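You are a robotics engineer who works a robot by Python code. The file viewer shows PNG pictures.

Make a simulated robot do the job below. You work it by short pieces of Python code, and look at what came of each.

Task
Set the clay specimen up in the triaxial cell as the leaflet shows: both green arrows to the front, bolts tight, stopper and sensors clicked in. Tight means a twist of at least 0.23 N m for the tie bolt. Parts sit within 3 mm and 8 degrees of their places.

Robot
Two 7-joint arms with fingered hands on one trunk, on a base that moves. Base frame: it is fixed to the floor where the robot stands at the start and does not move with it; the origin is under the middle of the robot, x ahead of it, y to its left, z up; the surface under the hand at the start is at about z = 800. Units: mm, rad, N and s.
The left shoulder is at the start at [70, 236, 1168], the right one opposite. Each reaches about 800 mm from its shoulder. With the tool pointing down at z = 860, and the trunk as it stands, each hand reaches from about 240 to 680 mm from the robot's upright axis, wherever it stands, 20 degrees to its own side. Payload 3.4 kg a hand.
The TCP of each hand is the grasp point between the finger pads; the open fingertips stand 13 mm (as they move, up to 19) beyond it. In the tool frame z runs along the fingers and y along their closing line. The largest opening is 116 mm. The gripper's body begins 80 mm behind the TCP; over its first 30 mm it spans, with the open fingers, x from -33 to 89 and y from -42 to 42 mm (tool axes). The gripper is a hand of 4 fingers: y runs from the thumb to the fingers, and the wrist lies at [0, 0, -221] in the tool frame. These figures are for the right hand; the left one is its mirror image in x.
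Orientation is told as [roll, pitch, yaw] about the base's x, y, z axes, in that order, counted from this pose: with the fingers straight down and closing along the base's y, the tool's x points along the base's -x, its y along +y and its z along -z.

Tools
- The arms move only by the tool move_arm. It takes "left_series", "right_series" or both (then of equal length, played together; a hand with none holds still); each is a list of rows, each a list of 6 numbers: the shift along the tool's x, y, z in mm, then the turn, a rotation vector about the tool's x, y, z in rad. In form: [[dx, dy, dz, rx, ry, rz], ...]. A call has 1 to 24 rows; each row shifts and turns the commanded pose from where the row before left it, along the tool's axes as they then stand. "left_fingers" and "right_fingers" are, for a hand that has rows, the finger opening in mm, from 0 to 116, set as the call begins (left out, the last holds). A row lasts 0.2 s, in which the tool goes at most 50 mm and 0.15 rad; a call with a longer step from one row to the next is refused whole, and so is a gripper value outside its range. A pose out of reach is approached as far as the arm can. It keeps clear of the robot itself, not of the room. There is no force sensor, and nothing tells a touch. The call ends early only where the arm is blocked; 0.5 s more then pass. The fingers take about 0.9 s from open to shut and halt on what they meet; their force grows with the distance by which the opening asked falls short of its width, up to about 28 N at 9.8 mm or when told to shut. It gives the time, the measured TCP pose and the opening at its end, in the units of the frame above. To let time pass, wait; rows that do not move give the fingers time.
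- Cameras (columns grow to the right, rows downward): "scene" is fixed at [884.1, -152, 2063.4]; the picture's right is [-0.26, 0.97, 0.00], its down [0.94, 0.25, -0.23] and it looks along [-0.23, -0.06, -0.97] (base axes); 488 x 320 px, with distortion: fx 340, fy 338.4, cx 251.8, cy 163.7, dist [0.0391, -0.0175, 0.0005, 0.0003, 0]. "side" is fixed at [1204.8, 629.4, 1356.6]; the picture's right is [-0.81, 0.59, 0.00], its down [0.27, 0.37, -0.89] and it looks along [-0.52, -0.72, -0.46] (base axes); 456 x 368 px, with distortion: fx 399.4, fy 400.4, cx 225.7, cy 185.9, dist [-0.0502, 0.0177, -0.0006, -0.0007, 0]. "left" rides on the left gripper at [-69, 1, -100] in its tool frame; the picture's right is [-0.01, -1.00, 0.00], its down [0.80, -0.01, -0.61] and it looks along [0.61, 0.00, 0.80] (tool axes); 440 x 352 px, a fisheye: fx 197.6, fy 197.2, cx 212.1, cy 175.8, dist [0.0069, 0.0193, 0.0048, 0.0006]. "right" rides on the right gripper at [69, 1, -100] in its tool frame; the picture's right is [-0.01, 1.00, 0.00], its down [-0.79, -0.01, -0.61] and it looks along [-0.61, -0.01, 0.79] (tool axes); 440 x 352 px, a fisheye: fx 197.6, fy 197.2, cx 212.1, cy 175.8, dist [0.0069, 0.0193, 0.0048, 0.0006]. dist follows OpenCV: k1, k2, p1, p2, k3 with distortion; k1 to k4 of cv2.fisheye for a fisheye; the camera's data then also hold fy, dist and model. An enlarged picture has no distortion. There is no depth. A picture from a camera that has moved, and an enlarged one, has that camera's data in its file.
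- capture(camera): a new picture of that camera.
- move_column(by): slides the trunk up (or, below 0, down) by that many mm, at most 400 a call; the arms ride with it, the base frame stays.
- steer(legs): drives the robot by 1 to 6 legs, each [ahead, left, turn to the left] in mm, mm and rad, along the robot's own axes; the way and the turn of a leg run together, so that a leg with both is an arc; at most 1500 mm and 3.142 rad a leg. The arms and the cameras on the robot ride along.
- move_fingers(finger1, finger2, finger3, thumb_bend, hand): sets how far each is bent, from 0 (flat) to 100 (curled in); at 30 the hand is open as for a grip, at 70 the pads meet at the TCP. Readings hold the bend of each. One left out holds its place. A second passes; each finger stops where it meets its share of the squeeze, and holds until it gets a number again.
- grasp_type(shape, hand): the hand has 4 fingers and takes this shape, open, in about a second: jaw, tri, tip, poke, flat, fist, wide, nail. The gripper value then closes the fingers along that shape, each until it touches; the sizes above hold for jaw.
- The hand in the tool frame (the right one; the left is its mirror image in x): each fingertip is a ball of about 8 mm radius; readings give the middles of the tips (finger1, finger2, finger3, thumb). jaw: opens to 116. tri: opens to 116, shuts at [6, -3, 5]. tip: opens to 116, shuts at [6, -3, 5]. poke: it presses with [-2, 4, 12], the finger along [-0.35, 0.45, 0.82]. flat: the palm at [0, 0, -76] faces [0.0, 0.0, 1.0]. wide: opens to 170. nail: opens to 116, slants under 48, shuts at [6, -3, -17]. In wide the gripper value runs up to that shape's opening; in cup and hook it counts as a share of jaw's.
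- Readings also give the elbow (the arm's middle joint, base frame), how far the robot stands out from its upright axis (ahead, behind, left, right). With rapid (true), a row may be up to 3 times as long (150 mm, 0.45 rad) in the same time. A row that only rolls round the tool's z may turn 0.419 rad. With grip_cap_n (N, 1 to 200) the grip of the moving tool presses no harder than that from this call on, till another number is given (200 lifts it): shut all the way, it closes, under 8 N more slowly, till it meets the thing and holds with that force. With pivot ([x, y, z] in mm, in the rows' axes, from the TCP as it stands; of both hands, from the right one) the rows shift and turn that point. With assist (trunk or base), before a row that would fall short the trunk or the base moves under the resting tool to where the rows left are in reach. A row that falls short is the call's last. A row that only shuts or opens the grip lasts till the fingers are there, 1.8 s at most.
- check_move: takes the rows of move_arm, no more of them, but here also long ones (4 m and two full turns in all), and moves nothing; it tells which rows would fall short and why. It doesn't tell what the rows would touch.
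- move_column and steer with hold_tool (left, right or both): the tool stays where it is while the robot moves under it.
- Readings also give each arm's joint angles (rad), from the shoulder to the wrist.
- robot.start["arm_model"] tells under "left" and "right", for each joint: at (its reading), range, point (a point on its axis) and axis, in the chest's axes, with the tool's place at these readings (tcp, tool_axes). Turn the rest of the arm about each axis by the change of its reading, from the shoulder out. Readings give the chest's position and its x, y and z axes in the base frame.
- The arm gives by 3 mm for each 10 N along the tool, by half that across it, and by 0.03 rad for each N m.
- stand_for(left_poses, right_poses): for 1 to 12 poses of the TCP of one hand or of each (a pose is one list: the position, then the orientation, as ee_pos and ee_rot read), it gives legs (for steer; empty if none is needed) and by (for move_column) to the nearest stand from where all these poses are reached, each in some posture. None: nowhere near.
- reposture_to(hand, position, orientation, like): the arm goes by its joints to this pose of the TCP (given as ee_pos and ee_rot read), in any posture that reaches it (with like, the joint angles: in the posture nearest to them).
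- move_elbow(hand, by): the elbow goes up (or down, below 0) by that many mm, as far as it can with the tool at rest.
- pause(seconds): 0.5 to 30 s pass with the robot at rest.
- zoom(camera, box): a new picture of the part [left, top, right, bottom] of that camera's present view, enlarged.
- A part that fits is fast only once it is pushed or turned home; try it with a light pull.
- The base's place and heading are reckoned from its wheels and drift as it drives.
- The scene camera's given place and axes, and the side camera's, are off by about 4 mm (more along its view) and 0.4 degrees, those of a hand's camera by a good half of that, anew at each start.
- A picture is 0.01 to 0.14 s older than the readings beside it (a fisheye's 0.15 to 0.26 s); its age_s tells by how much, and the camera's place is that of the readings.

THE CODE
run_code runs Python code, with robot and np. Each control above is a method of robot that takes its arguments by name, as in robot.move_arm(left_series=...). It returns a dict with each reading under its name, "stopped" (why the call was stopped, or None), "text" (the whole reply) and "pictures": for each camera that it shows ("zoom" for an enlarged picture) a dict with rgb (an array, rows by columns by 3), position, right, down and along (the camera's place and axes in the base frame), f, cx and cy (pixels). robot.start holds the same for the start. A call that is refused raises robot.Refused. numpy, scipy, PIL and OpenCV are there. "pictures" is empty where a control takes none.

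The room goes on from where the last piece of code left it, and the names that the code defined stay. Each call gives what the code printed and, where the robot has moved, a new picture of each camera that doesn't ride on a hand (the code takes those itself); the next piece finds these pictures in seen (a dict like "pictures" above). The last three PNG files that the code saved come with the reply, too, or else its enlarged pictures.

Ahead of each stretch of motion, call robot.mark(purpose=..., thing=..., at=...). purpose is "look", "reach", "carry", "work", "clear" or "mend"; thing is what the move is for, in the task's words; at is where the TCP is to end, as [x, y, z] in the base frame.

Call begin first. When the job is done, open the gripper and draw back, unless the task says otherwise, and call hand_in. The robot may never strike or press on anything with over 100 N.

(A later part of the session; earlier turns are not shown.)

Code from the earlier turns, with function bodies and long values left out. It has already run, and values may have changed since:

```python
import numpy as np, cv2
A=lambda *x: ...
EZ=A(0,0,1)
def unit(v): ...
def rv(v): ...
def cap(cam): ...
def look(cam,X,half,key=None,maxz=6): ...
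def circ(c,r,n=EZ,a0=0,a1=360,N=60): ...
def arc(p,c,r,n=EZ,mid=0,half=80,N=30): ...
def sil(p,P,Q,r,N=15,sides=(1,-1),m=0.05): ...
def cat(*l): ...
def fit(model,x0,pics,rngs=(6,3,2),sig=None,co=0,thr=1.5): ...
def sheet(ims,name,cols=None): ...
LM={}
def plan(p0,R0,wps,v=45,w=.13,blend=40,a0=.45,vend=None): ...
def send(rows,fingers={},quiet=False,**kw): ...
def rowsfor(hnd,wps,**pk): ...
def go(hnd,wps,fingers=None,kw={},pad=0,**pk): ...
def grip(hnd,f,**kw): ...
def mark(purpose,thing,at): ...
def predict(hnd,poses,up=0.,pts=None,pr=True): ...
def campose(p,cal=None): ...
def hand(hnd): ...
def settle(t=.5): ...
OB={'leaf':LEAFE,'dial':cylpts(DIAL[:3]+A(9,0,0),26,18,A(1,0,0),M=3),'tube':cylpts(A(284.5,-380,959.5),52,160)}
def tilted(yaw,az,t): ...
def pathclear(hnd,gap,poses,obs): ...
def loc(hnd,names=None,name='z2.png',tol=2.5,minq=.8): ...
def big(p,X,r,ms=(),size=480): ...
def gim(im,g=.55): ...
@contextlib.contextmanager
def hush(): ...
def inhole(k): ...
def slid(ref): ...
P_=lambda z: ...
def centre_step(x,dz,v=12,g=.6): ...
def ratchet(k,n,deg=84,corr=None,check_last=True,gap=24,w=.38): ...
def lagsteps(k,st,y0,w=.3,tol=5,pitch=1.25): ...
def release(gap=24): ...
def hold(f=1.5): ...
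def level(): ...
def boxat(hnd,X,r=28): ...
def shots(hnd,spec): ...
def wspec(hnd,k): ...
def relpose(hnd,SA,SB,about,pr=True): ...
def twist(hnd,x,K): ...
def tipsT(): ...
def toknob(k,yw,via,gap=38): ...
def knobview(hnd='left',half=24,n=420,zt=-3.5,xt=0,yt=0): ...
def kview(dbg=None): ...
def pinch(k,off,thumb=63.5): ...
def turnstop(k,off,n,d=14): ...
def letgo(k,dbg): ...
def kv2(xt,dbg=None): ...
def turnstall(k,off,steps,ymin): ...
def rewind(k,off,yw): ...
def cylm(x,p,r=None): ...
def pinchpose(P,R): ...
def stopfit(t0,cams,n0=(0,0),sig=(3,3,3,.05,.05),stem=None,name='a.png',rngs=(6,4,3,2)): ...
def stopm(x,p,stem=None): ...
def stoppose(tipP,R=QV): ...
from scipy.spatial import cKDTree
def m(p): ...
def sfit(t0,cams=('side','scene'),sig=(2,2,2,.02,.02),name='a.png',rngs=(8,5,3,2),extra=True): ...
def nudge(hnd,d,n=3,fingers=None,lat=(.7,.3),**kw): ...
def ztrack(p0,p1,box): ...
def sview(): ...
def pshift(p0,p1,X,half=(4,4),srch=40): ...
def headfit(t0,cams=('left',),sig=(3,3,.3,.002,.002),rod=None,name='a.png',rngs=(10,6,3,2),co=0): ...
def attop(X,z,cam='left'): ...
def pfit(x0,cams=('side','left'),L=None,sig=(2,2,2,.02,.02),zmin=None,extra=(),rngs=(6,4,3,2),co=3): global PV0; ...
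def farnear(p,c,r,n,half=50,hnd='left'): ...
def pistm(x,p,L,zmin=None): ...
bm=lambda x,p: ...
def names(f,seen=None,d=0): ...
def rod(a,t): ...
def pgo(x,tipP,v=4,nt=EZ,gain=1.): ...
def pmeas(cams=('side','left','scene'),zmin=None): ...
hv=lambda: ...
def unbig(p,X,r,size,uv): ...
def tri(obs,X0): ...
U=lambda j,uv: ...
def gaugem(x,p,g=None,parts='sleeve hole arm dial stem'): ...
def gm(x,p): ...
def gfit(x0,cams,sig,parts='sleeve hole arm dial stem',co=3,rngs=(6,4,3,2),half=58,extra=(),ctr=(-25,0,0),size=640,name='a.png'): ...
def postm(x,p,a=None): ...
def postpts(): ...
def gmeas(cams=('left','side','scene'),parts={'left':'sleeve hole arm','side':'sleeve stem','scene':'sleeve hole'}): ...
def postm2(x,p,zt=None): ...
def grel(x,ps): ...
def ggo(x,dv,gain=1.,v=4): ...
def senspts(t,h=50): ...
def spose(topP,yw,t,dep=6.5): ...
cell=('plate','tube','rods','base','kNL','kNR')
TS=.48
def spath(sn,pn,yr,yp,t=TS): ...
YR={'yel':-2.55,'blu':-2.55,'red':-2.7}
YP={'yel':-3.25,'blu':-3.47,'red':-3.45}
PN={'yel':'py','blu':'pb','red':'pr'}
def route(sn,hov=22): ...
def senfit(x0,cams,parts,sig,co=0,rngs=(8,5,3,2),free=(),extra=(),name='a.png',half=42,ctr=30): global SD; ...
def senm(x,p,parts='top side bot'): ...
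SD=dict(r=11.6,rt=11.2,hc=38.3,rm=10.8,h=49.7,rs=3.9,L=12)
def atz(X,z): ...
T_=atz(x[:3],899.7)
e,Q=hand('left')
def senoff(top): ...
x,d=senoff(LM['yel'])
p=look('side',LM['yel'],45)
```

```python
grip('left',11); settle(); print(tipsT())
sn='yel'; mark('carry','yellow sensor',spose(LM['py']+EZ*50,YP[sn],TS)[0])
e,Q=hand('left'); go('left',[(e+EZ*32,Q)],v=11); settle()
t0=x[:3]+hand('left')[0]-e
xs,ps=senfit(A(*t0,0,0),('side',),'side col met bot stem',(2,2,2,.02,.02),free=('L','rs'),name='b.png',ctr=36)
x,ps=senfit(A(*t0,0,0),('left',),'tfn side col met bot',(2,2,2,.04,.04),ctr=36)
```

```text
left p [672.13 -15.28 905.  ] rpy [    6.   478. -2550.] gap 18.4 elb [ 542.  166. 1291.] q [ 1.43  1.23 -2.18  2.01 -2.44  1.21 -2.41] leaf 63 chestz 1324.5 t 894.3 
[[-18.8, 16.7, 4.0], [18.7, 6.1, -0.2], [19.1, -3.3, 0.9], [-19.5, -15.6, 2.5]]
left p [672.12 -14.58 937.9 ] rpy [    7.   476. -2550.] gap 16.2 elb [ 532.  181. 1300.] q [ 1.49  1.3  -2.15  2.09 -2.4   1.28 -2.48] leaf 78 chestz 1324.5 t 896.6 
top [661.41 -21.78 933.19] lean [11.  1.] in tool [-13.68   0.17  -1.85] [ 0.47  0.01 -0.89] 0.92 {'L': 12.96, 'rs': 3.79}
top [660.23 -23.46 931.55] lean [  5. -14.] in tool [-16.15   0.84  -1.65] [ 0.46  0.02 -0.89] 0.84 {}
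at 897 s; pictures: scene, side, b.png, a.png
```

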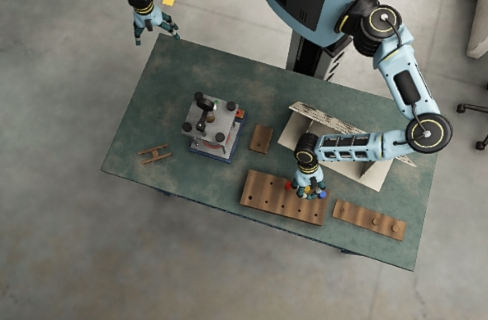

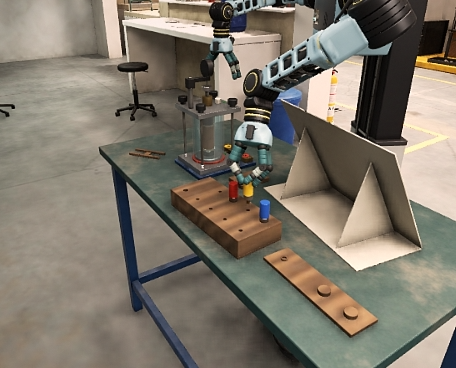

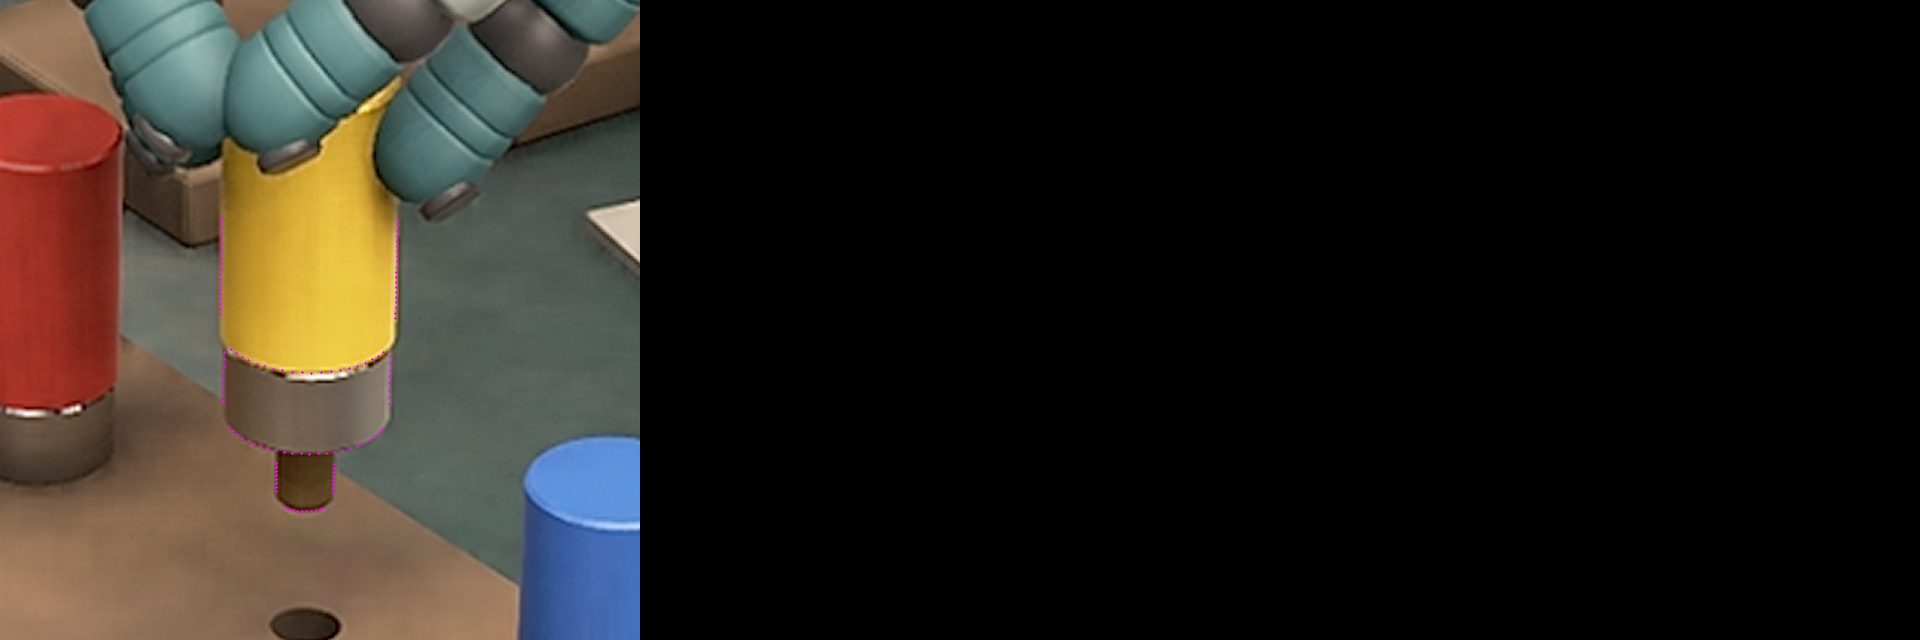

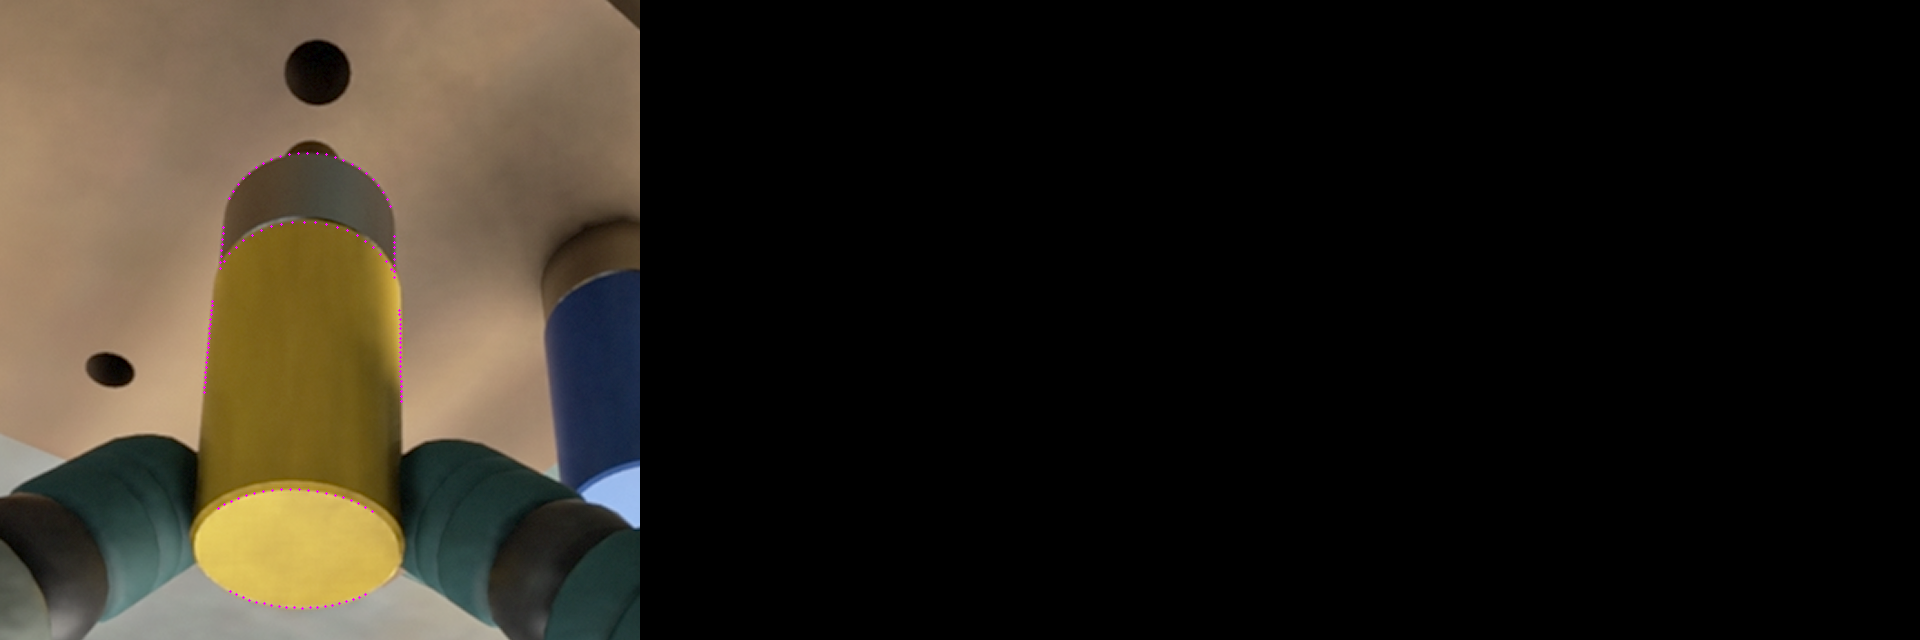

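```python
SD.update(L=13,rs=3.8); SL=SD['h']+SD['L']
def inhand(x):
    e,Q=hand('left'); return (x[:3]-e)@Q, unit(A(x[3],x[4],1))@Q
def portpose(sn,hov):
    R0_=tilted(YP[sn],YP[sn],TS); R_=rv(np.cross(R0_@snT,EZ))@R0_; return LM[PN[sn]]+EZ*(SL+hov)-R_@stT_,R_
def route(sn,hov=10):
    e,Q=hand('left'); b_,Rb=portpose(sn,hov); Rm=tilted(-3.14,-3.14,TS)
    w0={'yel':[(A(630,-30,944),Q),(A(612,-130,942),tilted(-2.75,-2.75,TS))],'blu':[(A(634,5,944),Q),(A(614,-130,942),tilted(-2.75,-2.75,TS))],'red':[(A(630,-150,940),tilted(-2.85,-2.85,TS))]}[sn]
    return w0+[(A(545,-228,935),Rm),(A(412,-232,928),Rm),(A(b_[0]-22,b_[1]+28,924),Rb),(b_,Rb)]
def routecheck(sn,wps,others):
    e,Q=hand('left'); fine=plan(e,Q,wps,v=6,w=.05,blend=28); ob={n_:OB[n_] for n_ in cell+('leaf','LEAF','kFL','dial')+others}
    c1={a_:c_[0] for a_,c_ in pathclear('left',20,fine,ob).items()}; print(c1)
    body=np.array([p_+R_@(stT_-snT*d) for p_,R_ in fine for d in range(0,64,4)])
    c2={n_:round(cKDTree(np.asarray(ob[n_])[:,:3]).query(body)[0].min()-11.5) for n_ in ob}; print('   body',c2)
    predict('left',plan(e,Q,wps,v=30,w=.1,blend=28)); rows=rowsfor('left',wps,v=32,blend=28); print(len(rows),robot.check_move(left_series=rows[:24])['text'])
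    return min(min(c1.values()),min(c2.values()))
stT_,snT=inhand(x); wps=route('yel'); routecheck('yel',wps,('red','blu'))
```

```text
{'plate': 20.2, 'tube': 18.6, 'rods': 14.3, 'base': 67.0, 'kNL': 38.6, 'kNR': 23.0, 'leaf': 32.7, 'LEAF': 32.6, 'kFL': 59.3, 'dial': 104.9, 'red': 30.6, 'blu': 36.1}
   body {'plate': 83, 'tube': 54, 'rods': 40, 'base': 28, 'kNL': 103, 'kNR': 106, 'leaf': 96, 'LEAF': 96, 'kFL': 131, 'dial': 185, 'red': 26, 'blu': 38}
min clr 32 end clr 82 err 0.0 elb [ 479. -175. 1205.] q [ 1.14 -0.17 -1.89  1.37 -2.37  1.52 -2.52]
21 every row is in reach
left fingertips at the last pose, as now bent (base frame): [[408.0, -450.0, 895.0], [441.0, -444.0, 915.0], [442.0, -433.0, 915.0], [411.0, -418.0, 894.0]]
at 897 s; pictures: scene, side
```

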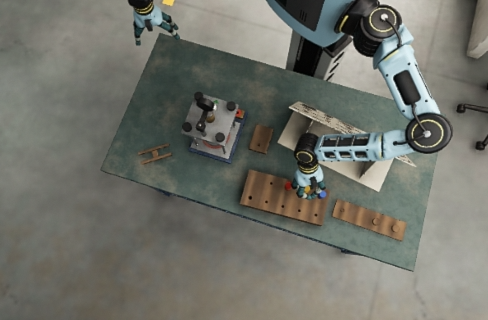

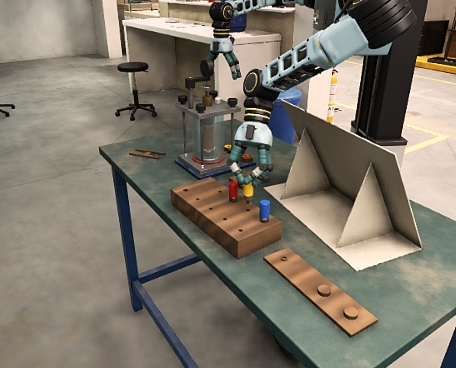

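```python
go('left',wps,v=32,blend=28); settle()
P_=LM['py']; e,Q=hand('left'); t0=e+Q@stT_
ps=[look(c,P_+EZ*25,48) for c in('left','side','right')]
n=Q@snT
sheet([gim(np.asarray(big(p,P_+EZ*25,48,[senm(A(*t0,n[0],n[1]),p,'side col met bot stem'),circ(P_,14.5),circ(P_,4.4)],640)),.7) for p in ps],'a.png',3)
```

```text
left p [ 426.02 -433.04  907.6 ] rpy [  19.  473. 3042.] gap 15.8 elb [ 483. -181. 1218.] q [ 1.2  -0.18 -1.95  1.39 -2.31  1.49 -2.48] leaf 95 chestz 1324.1 t 902.6
at 903 s; pictures: scene, side, a.png
```

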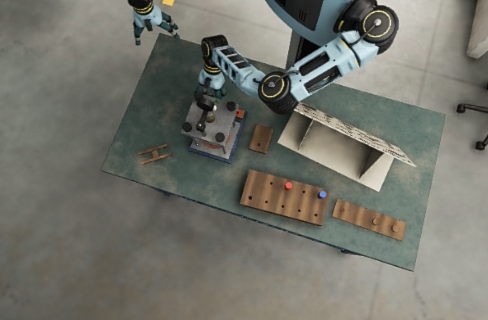

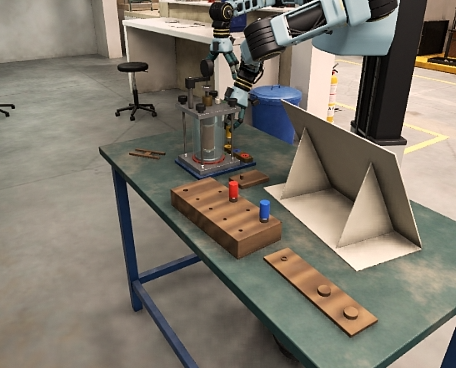

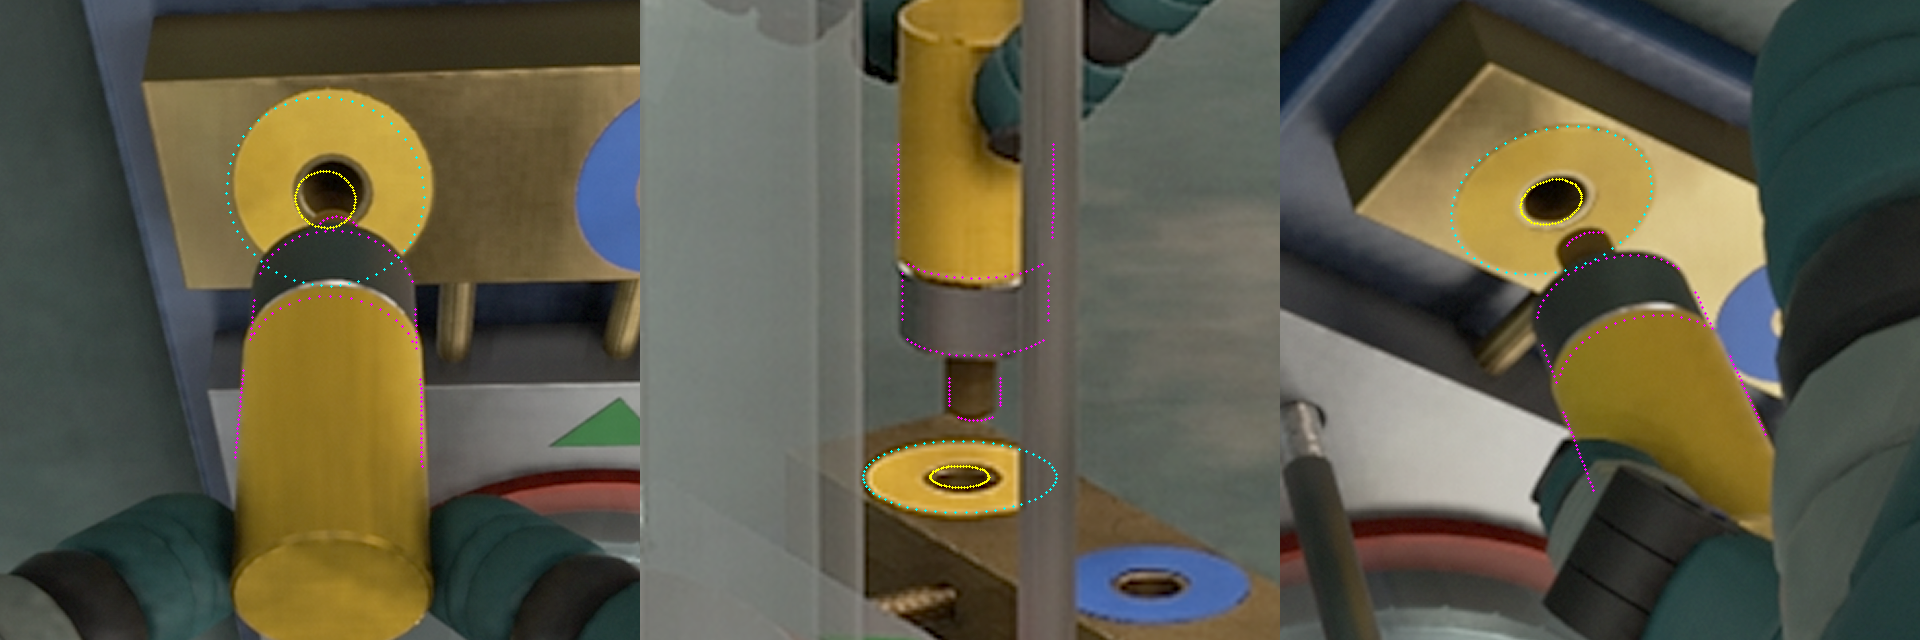

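```python
def portoff(p,P_):
    """apparent shift of the port ring in this picture, across the line of sight"""
    c=campose(p)[1]; v=unit(P_-c); a=unit(np.cross(v,EZ)); b_=np.cross(v,a)
    mm=lambda y,p:cat(circ(P_+a*y[0]+b_*y[1],14.5,N=72),circ(P_+a*y[0]+b_*y[1],5.55,N=24))
    y,i=fit(mm,[0,0],[p],sig=(2,2),co=0,rngs=(9,5,3,2)); return a*y[0]+b_*y[1],i['inl']
def smeas(sn,cams=('left','side','right'),stem=True,dz=25,ref=None):
    P_=LM[PN[sn]]; e,Q=hand('left'); n=Q@snT; t0=e+Q@stT_; ps=[look(c,P_+EZ*dz,48) for c in cams]; OFF={}
    for p in ps: OFF[id(p)],q=portoff(p,P_); print('  ',p['cam'],OFF[id(p)].round(2),q,end='')
    pa={'left':'tfn side col met bot','side':'side col met bot','right':'side col met bot'}
    mm=lambda x,p:senm(A(*(x[:3]+OFF[id(p)]),*x[3:5]),p,pa[p['cam']]+(' stem' if stem else ''))
    x,i=fit(mm,[*t0,n[0],n[1]],ps,sig=(2,2,2,.02,.02),co=0,rngs=(12,7,4,2,2)); n=unit(A(x[3],x[4],1))
    print('\ntip-port',(x[:3]-n*SL-P_).round(2),'top-port',(x[:3]-P_).round(2),'lean',(x[3:]*1e3).round(0),i['inl'])
    sheet([gim(np.asarray(big(p,P_+EZ*dz,48,[mm(x,p),circ(P_+OFF[id(p)],14.5)],640)),.7) for p in ps],'a.png',3); return x
x=smeas('yel')
```

```text
left [-0.63  1.24 -0.57] 0.71   side [-0.43  0.43 -0.23] 0.8   right [-0.54  0.36 -0.04] 0.71
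tip-port [-0.85  0.52 10.07] top-port [-1.19  1.88 73.15] lean [-5. 21.] 0.73
at 903 s; pictures: a.png
```

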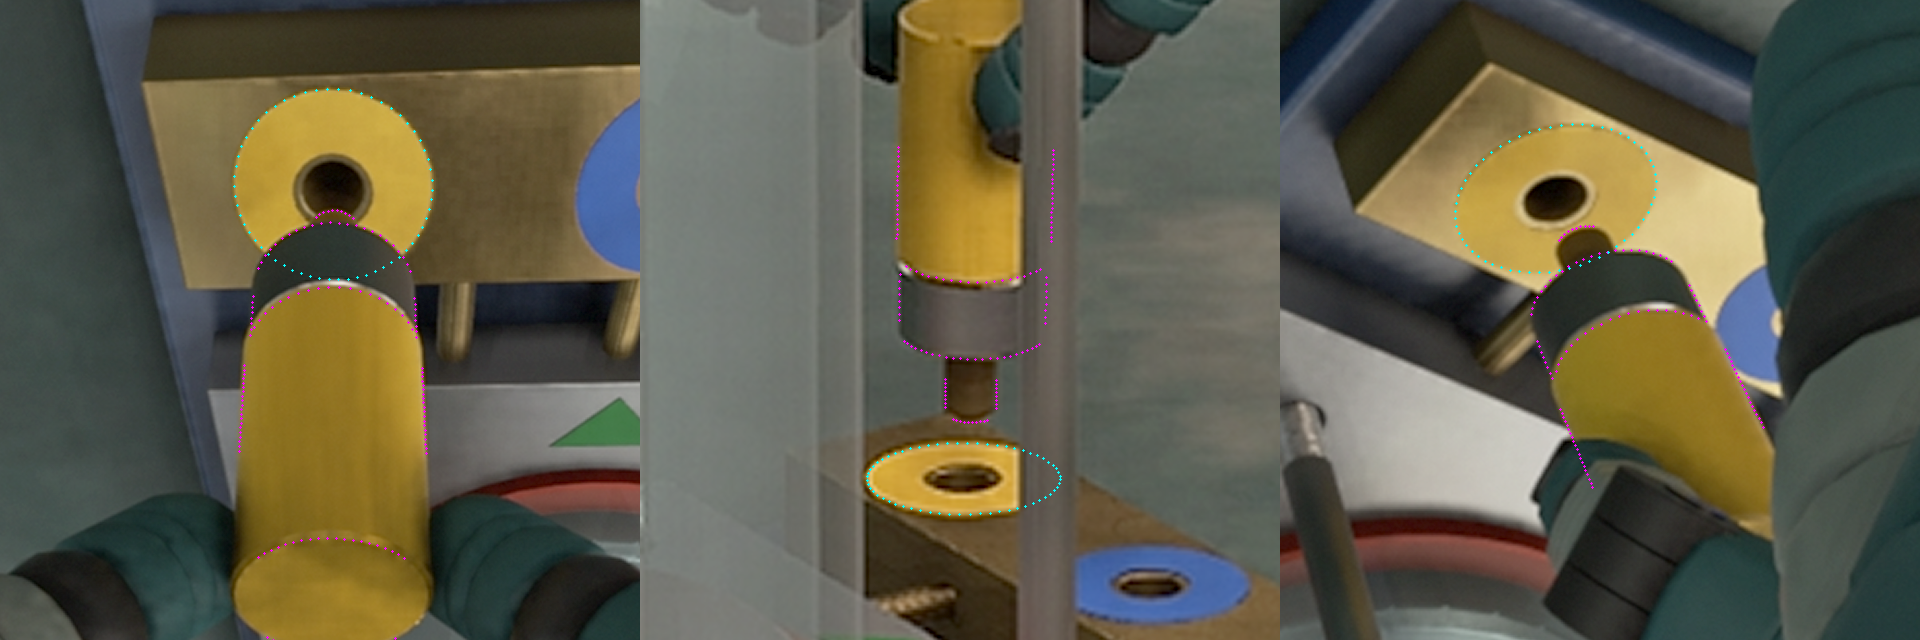

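```python
def sgo(sn,x,z,gain=.7,rg=.9):
    P_=LM[PN[sn]]; e,Q=hand('left'); n=unit(A(x[3],x[4],1)); tip=x[:3]-n*SL; Rr=rv(np.cross(n,EZ)*rg); d=(P_-tip)*gain; d[2]=0
    z0=tip[2]-P_[2]; e1=tip+d+Rr@(e-tip)
    go('left',[(e1-EZ*(z0-5)*.8,Rr@Q),(e1-EZ*(z0-z),Rr@Q)],v=4,blend=1.5); settle()
stT_,snT=inhand(x+A(-.63,1.24,-.57,0,0))
mark('work','yellow sensor',portpose('yel',-13)[0])
sgo('yel',x,-4); x=smeas('yel',stem=False)
```

```text
left p [ 428.14 -435.63  892.7 ] rpy [  -1.  466. 3030.] gap 16.3 elb [ 474. -183. 1209.] q [ 1.15 -0.2  -1.95  1.31 -2.32  1.46 -2.52] leaf 88 chestz 1325.3 t 904.7 
   left [-0.29  0.84 -0.29] 0.57   side [-0.43  0.46 -0.28] 0.7   right [-0.52  0.3  -0.09] 0.62
tip-port [ 0.56 -0.73 -4.56] top-port [ 0.39 -0.24 58.53] lean [-3.  8.] 0.74
at 905 s; pictures: scene, side, a.png
```

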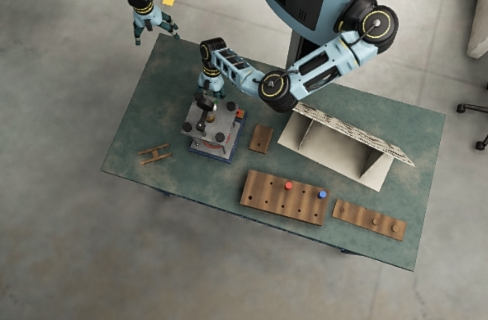

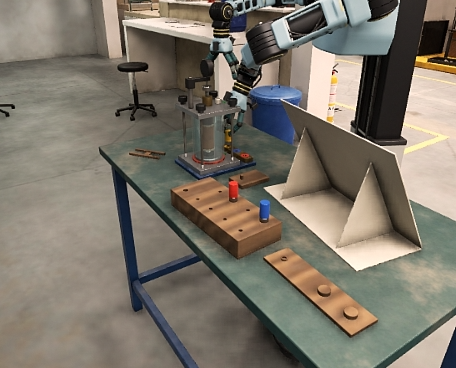

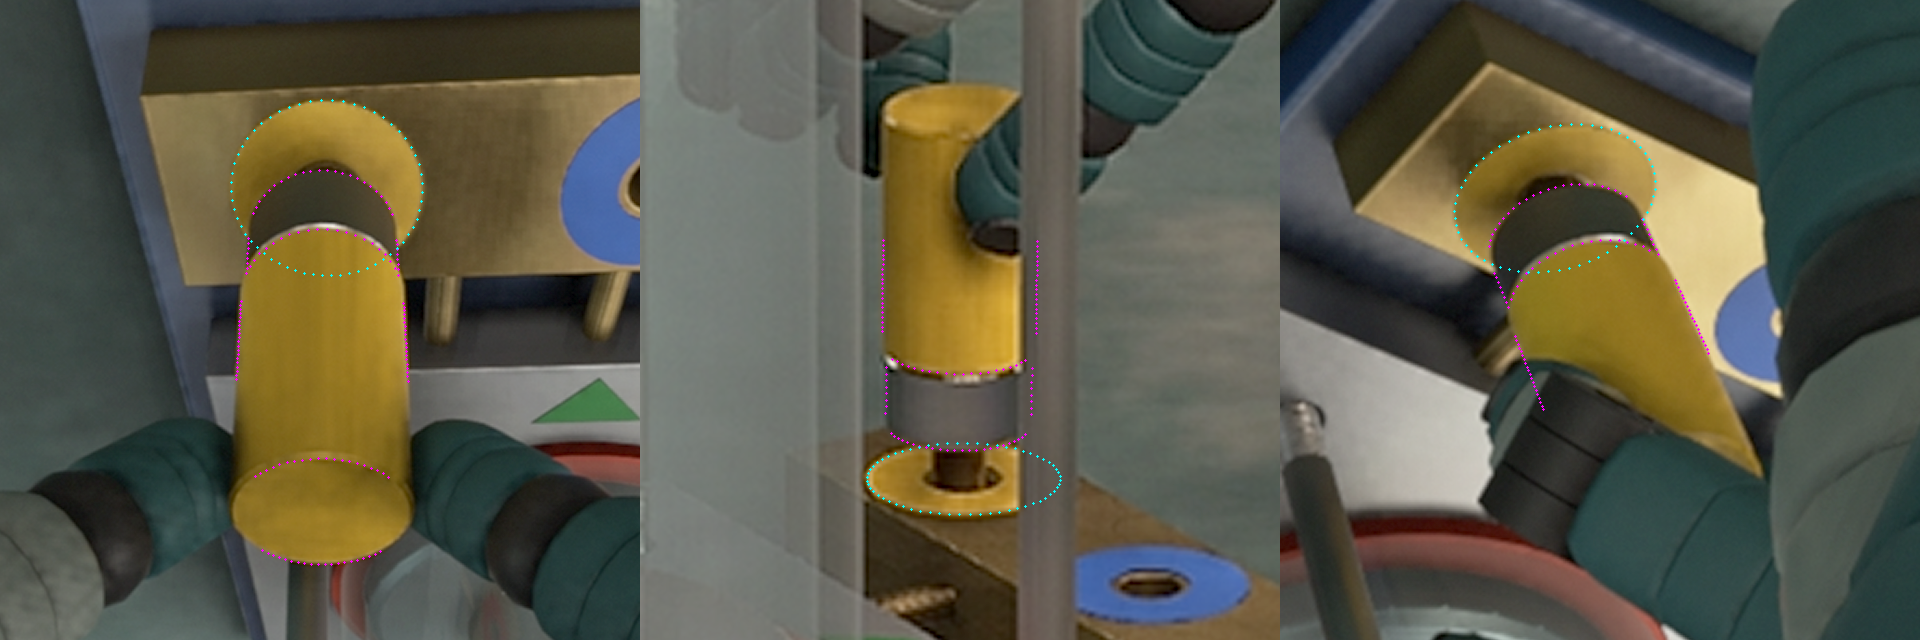

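```python
def pressdir(sgn=1):
    Q=hand('left')[1]; f=-EZ; d=.3*(f@Q[:,2])*Q[:,2]+.15*(f-(f@Q[:,2])*Q[:,2]); return d*sgn   # mm per N
def spress(free,N):
    e,Q=hand('left'); d1=-EZ*free; d2=pressdir()*N
    rows=[[*map(float,v@Q),0,0,0] for v in(d1*.3,d1*.4,d1*.3,d2*.4,d2*.4,d2*.2)]; send({'left':rows},{}); settle()
def sv(sn): return look('side',LM[PN[sn]]+EZ*25,36)
a0=sv('yel'); z0=x[2]
spress(z0-LM['py'][2]-50.6,21); x=smeas('yel',stem=False); print('went down',z0-x[2],tipsT())
a1=sv('yel'); sheet([gim(np.asarray(big(p,LM['py']+EZ*12,26,[],600)),.7) for p in(a0,a1)],'b.png',2)
```

```text
left p [ 429.04 -436.73  882.6 ] rpy [  -1.  462. 3031.] gap 16.8 elb [ 469. -183. 1204.] q [ 1.13 -0.21 -1.96  1.27 -2.33  1.44 -2.52] leaf 82 chestz 1324.1 t 907.0 
   left [-0.15  1.36 -0.26] 0.5   side [-0.35  0.44 -0.35] 0.36   right [-0.25 -0.02 -0.17] 0.54
tip-port [ -0.04  -0.16 -12.85] top-port [ 0.04 -0.33 50.25] lean [ 1. -3.] 0.73
went down 8.282928996772853 [[-18.6, 15.5, 3.8], [19.4, 6.9, 1.1], [18.8, -3.9, 1.6], [-18.3, -15.9, 3.8]]
at 907 s; pictures: scene, side, a.png, b.png
```

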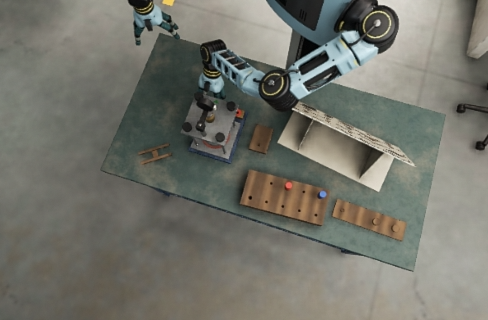

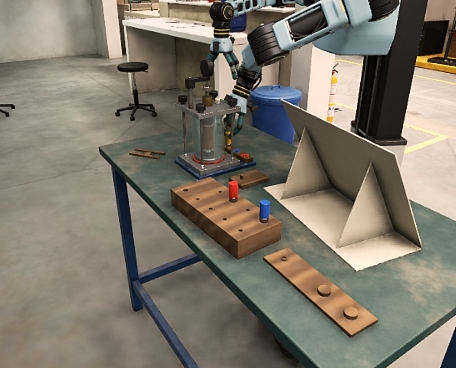

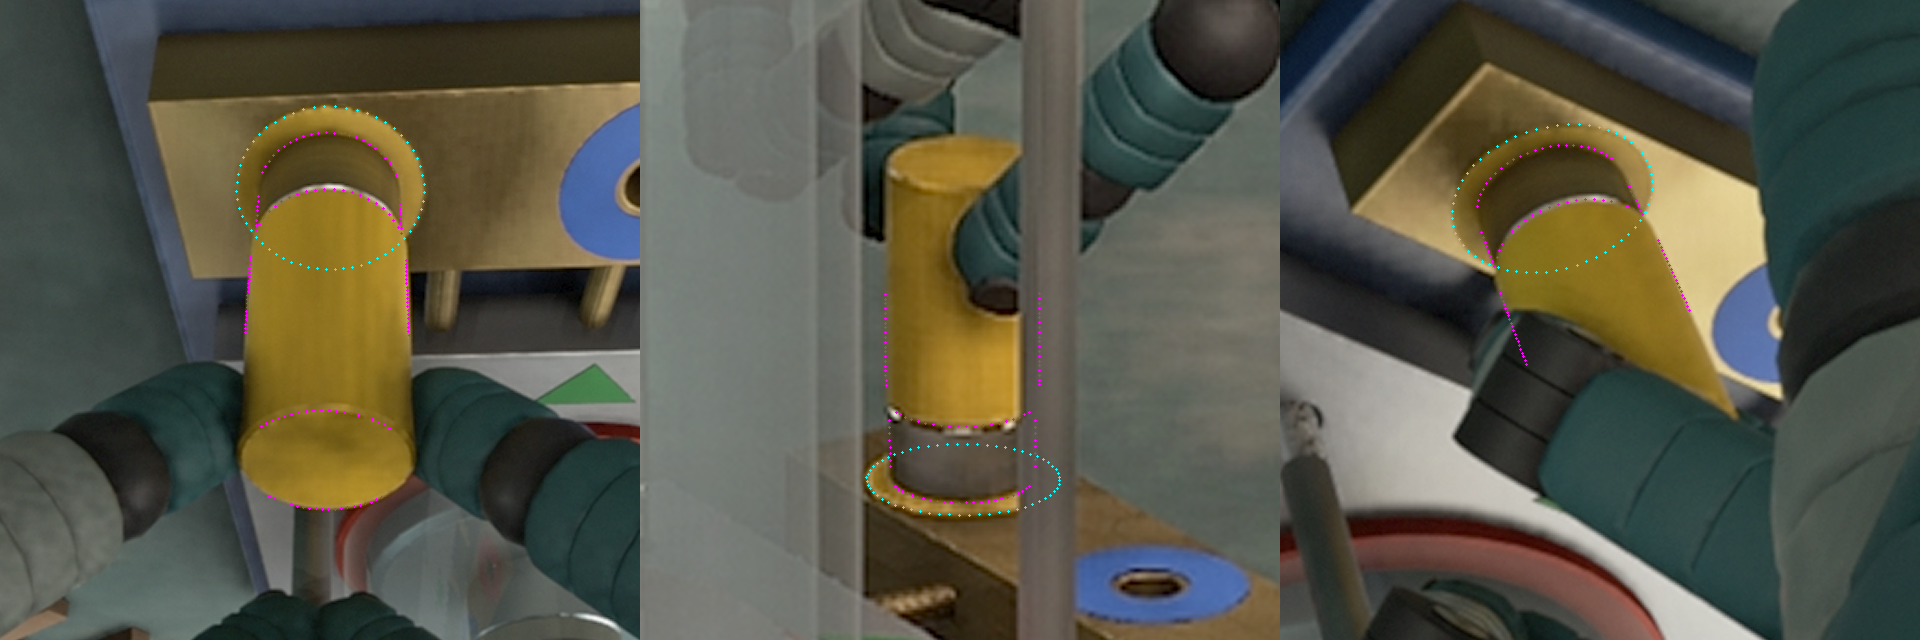

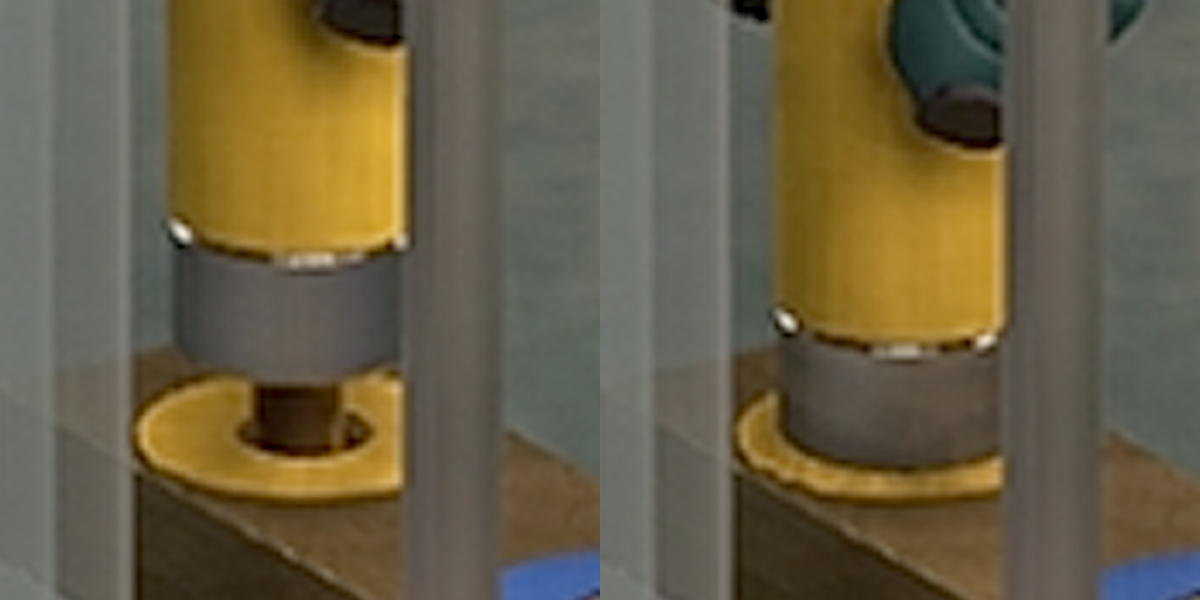

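```python
def spull(sn,N):
    P_=LM[PN[sn]]; a1=sv(sn); e,Q=hand('left'); d2=-pressdir()*N
    send({'left':[[*map(float,d2*f@Q),0,0,0] for f in(.35,.4,.25)]},{}); settle(); a2=sv(sn)
    sr_=campose(a1)[0][:,0]; v=unit(A(*(campose(a1)[1]-P_)[:2],0))
    s_=pshift(a1,a2,P_+EZ*12+v*9-sr_*4,half=(6,5),srch=20); print('sensor moved (right, down)',s_,'hand',(hand('left')[0]-e).round(1))
    sheet([gim(np.asarray(big(p,P_+EZ*25,32,[],600)),.7) for p in(a1,a2)],'b.png',2); return s_[0]
spull('yel',25)
```

```text
left p [ 429.24 -435.92  884.2 ] rpy [  -2.  465. 3031.] gap 16.7 elb [ 471. -184. 1206.] q [ 1.14 -0.21 -1.97  1.28 -2.33  1.45 -2.52] leaf 84 chestz 1325.4 t 908.3 
sensor moved (right, down) (array([-0.04,  0.02]), 0.99) hand [ 0.7 -0.3  2.2]
at 909 s; pictures: scene, side, b.png
```

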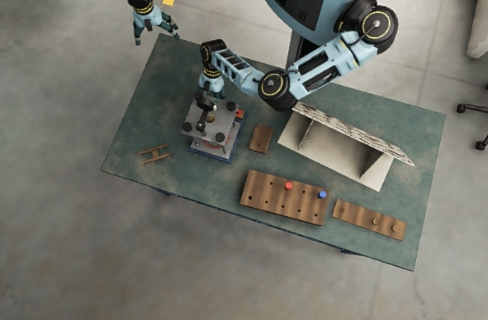

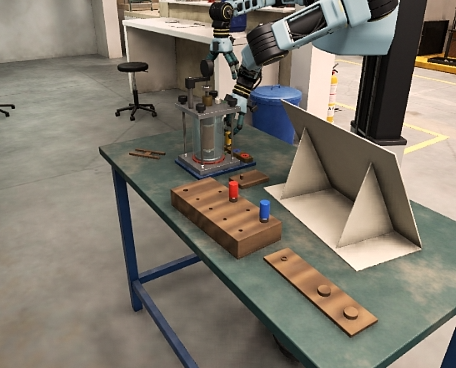

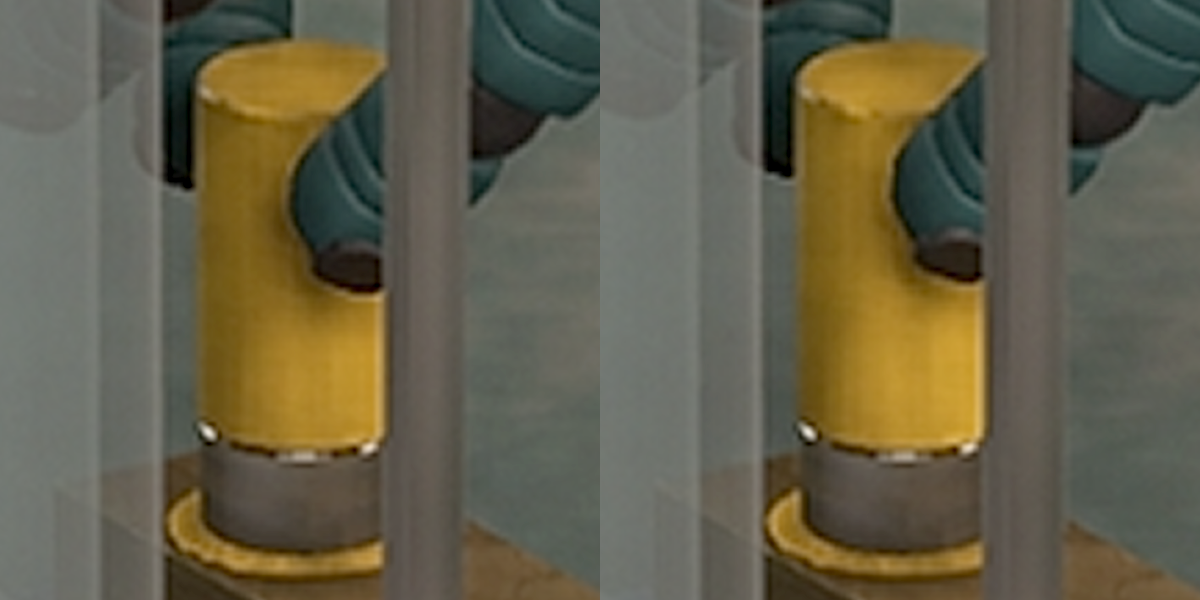

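```python
def srelease(sn,gap=31):
    P_=LM[PN[sn]]; e,Q=hand('left'); top=P_+EZ*50.2
    with hush(): x1,_=senfit(A(*top,0,0),('left',),'tfn side col',(2,2,2,.002,.002),name='z.png')
    t1=(x1[:3]-e)@Q; grip('left',gap); settle(); e2,Q2=hand('left')
    with hush(): x2,_=senfit(A(*top,0,0),('left',),'tfn side col',(2,2,2,.002,.002),name='z.png')
    t2=(x2[:3]-e2)@Q2; print('hand sprang by (camera)',(Q@(t1-t2)).round(2),'(readings)',(e2-e).round(2))
    return smeas(sn,stem=False)
mark('clear','yellow sensor',hand('left')[0]+A(-25,10,35))
x=srelease('yel')
```

```text
left p [ 426.44 -436.84  886.1 ] rpy [   0.  465. 3031.] gap 31.4 elb [ 471. -184. 1205.] q [ 1.14 -0.21 -1.96  1.29 -2.33  1.45 -2.52] leaf 83 chestz 1323.7 t 910.0 
hand sprang by (camera) [-2.5  -0.65  2.18] (readings) [-2.7  -0.81  1.6 ]
   left [-0.61  1.03 -0.57] 0.48   side [-0.44  0.51 -0.35] 0.38   right [-0.48  0.39  0.01] 0.52
tip-port [  0.04  -0.1  -12.74] top-port [ 0.06 -0.18 50.36] lean [ 0. -1.] 0.75
at 911 s; pictures: scene, side, z.png, a.png
```

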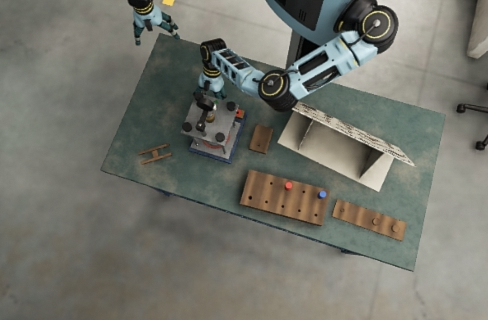

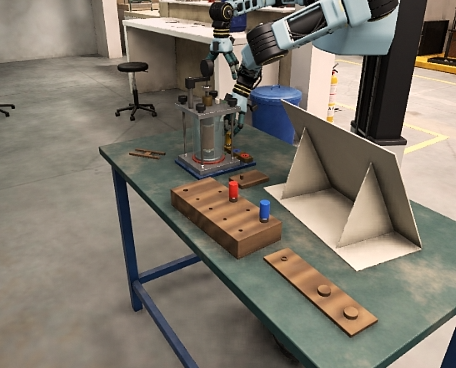

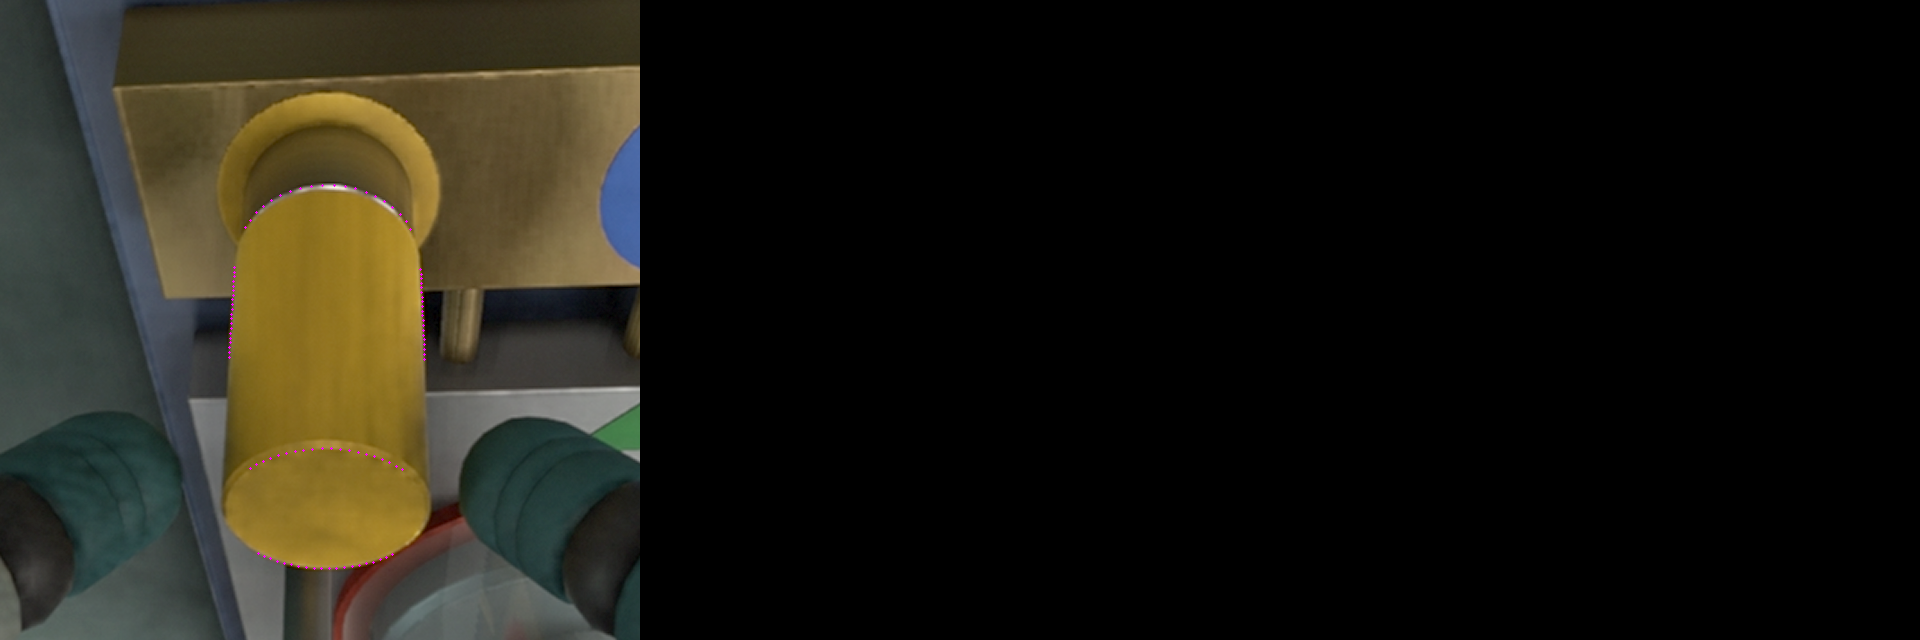

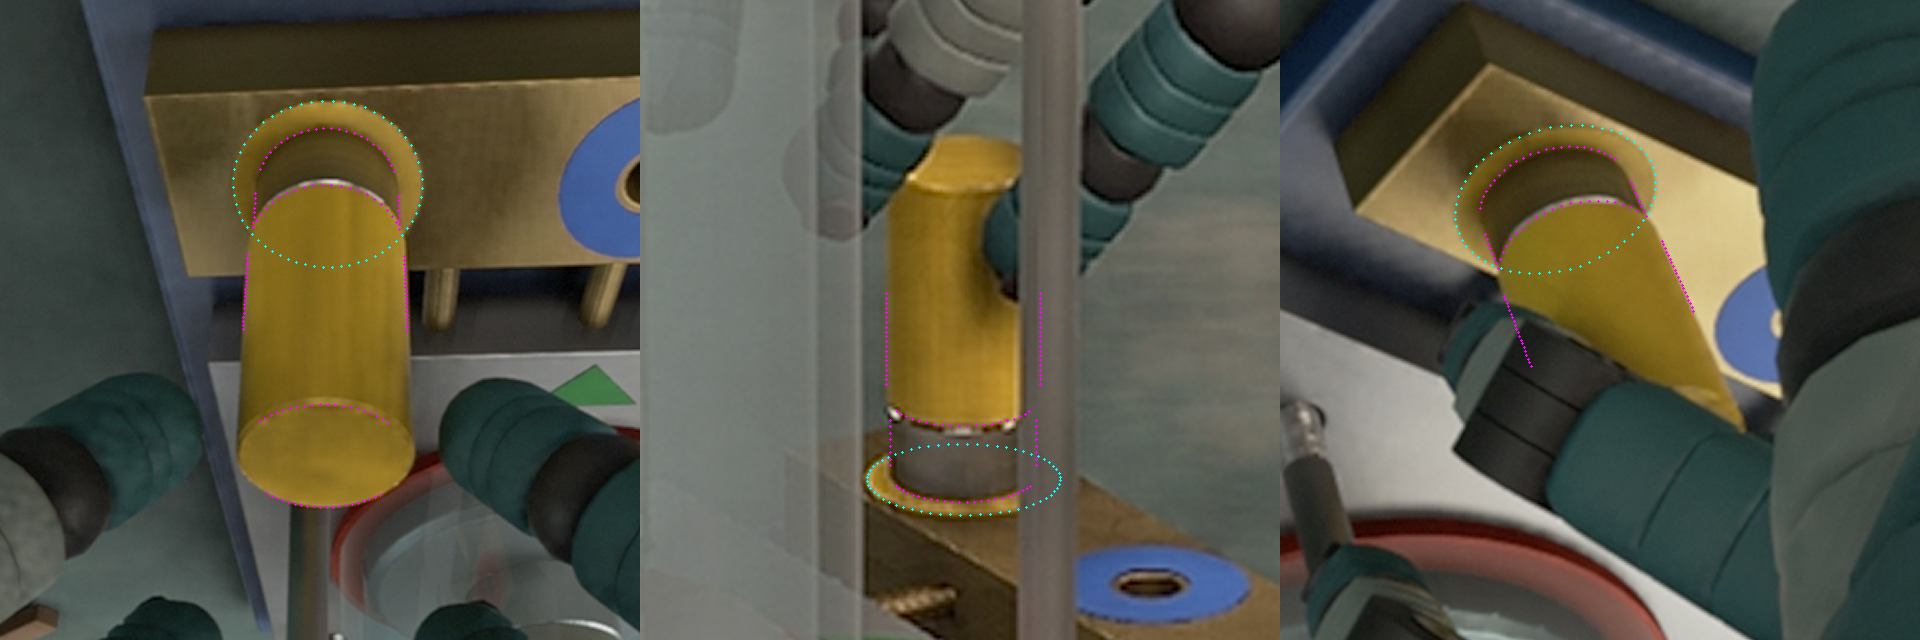

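```python
OB['yel']=senspts(LM['py']+EZ*50.2)
def backroute(sn):
    e,Q=hand('left'); a,Ra=spose(LM[sn],YR[sn],TS); Rm=tilted(-3.14,-3.14,TS)
    w=[(e+A(-12,0,26),Q),(A(e[0]-24,e[1]+45,926),Q),(A(412,-232,930),Rm),(A(550,-226,945),Rm)]
    if sn=='blu': w+=[(A(640,-130,972),tilted(-2.75,-2.75,TS)),(a+A(0,-12,62),Ra),(a+EZ*30,Ra)]
    else: w+=[(A(640,-150,958),tilted(-2.85,-2.85,TS)),(a+A(0,-6,50),Ra),(a+EZ*30,Ra)]
    return w,a,Ra
def backcheck(wps,a,Ra,others):
    e,Q=hand('left'); fine=plan(e,Q,wps,v=6,w=.05,blend=22); ob={n_:OB[n_] for n_ in cell+('leaf','LEAF','kFL','dial')+others}
    c1={a_:c_[0] for a_,c_ in pathclear('left',34,fine,ob).items()}; print(c1)
    predict('left',plan(e,Q,wps+[(a,Ra)],v=30,w=.1,blend=22)); rows=rowsfor('left',wps,v=36,blend=22); print(len(rows),robot.check_move(left_series=rows[:24])['text'])
    return min(c1.values())
YR['blu']=-2.35
wps,a,Ra=backroute('blu'); backcheck(wps,a,Ra,('yel','red','blu'))
```

```text
{'plate': 17.5, 'tube': 17.8, 'rods': 20.7, 'base': 52.4, 'kNL': 33.9, 'kNR': 27.3, 'leaf': 27.9, 'LEAF': 27.9, 'kFL': 48.5, 'dial': 109.2, 'yel': 5.5, 'red': 48.8, 'blu': 18.6}
min clr 47 end clr 63 err 0.0 elb [ 518.  195. 1299.] q [ 1.47  1.37 -2.24  2.   -2.41  1.2  -2.37]
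21 every row is in reach
left fingertips at the last pose, as now bent (base frame): [[677.0, 20.0, 923.0], [701.0, 44.0, 940.0], [668.0, 77.0, 940.0], [644.0, 54.0, 924.0]]
at 911 s; pictures: scene, side
```

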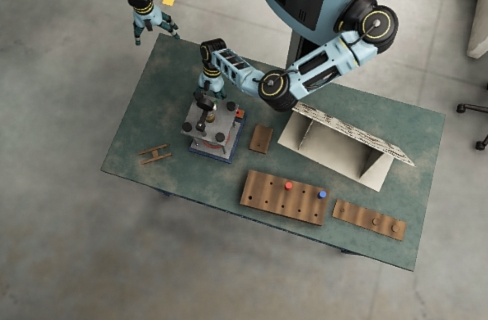

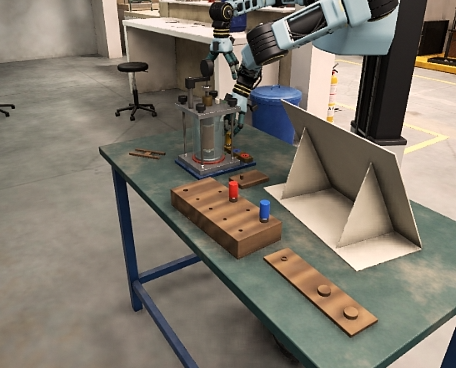

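```python
sn='blu'; mark('reach','blue sensor',a)
go('left',wps,fingers=35,v=36,blend=22); settle()
x,d=senoff(LM['blu'])
```

```text
left p [671.47  49.32 935.8 ] rpy [   -2.   478. -2343.] gap 35.3 elb [ 503.  213. 1303.] q [ 1.5   1.46 -2.16  2.08 -2.37  1.29 -2.44] leaf 78 chestz 1323.4 t 915.7 
top [660.4   37.68 899.35] lean [ 0. -0.] in tool [-30.79  -0.77  25.71] [ 0.46 -0.   -0.89] 0.91 {}
to go [ -1.02   0.12 -30.93] along idle -0.63 across -0.76
at 916 s; pictures: scene, side, a.png
```

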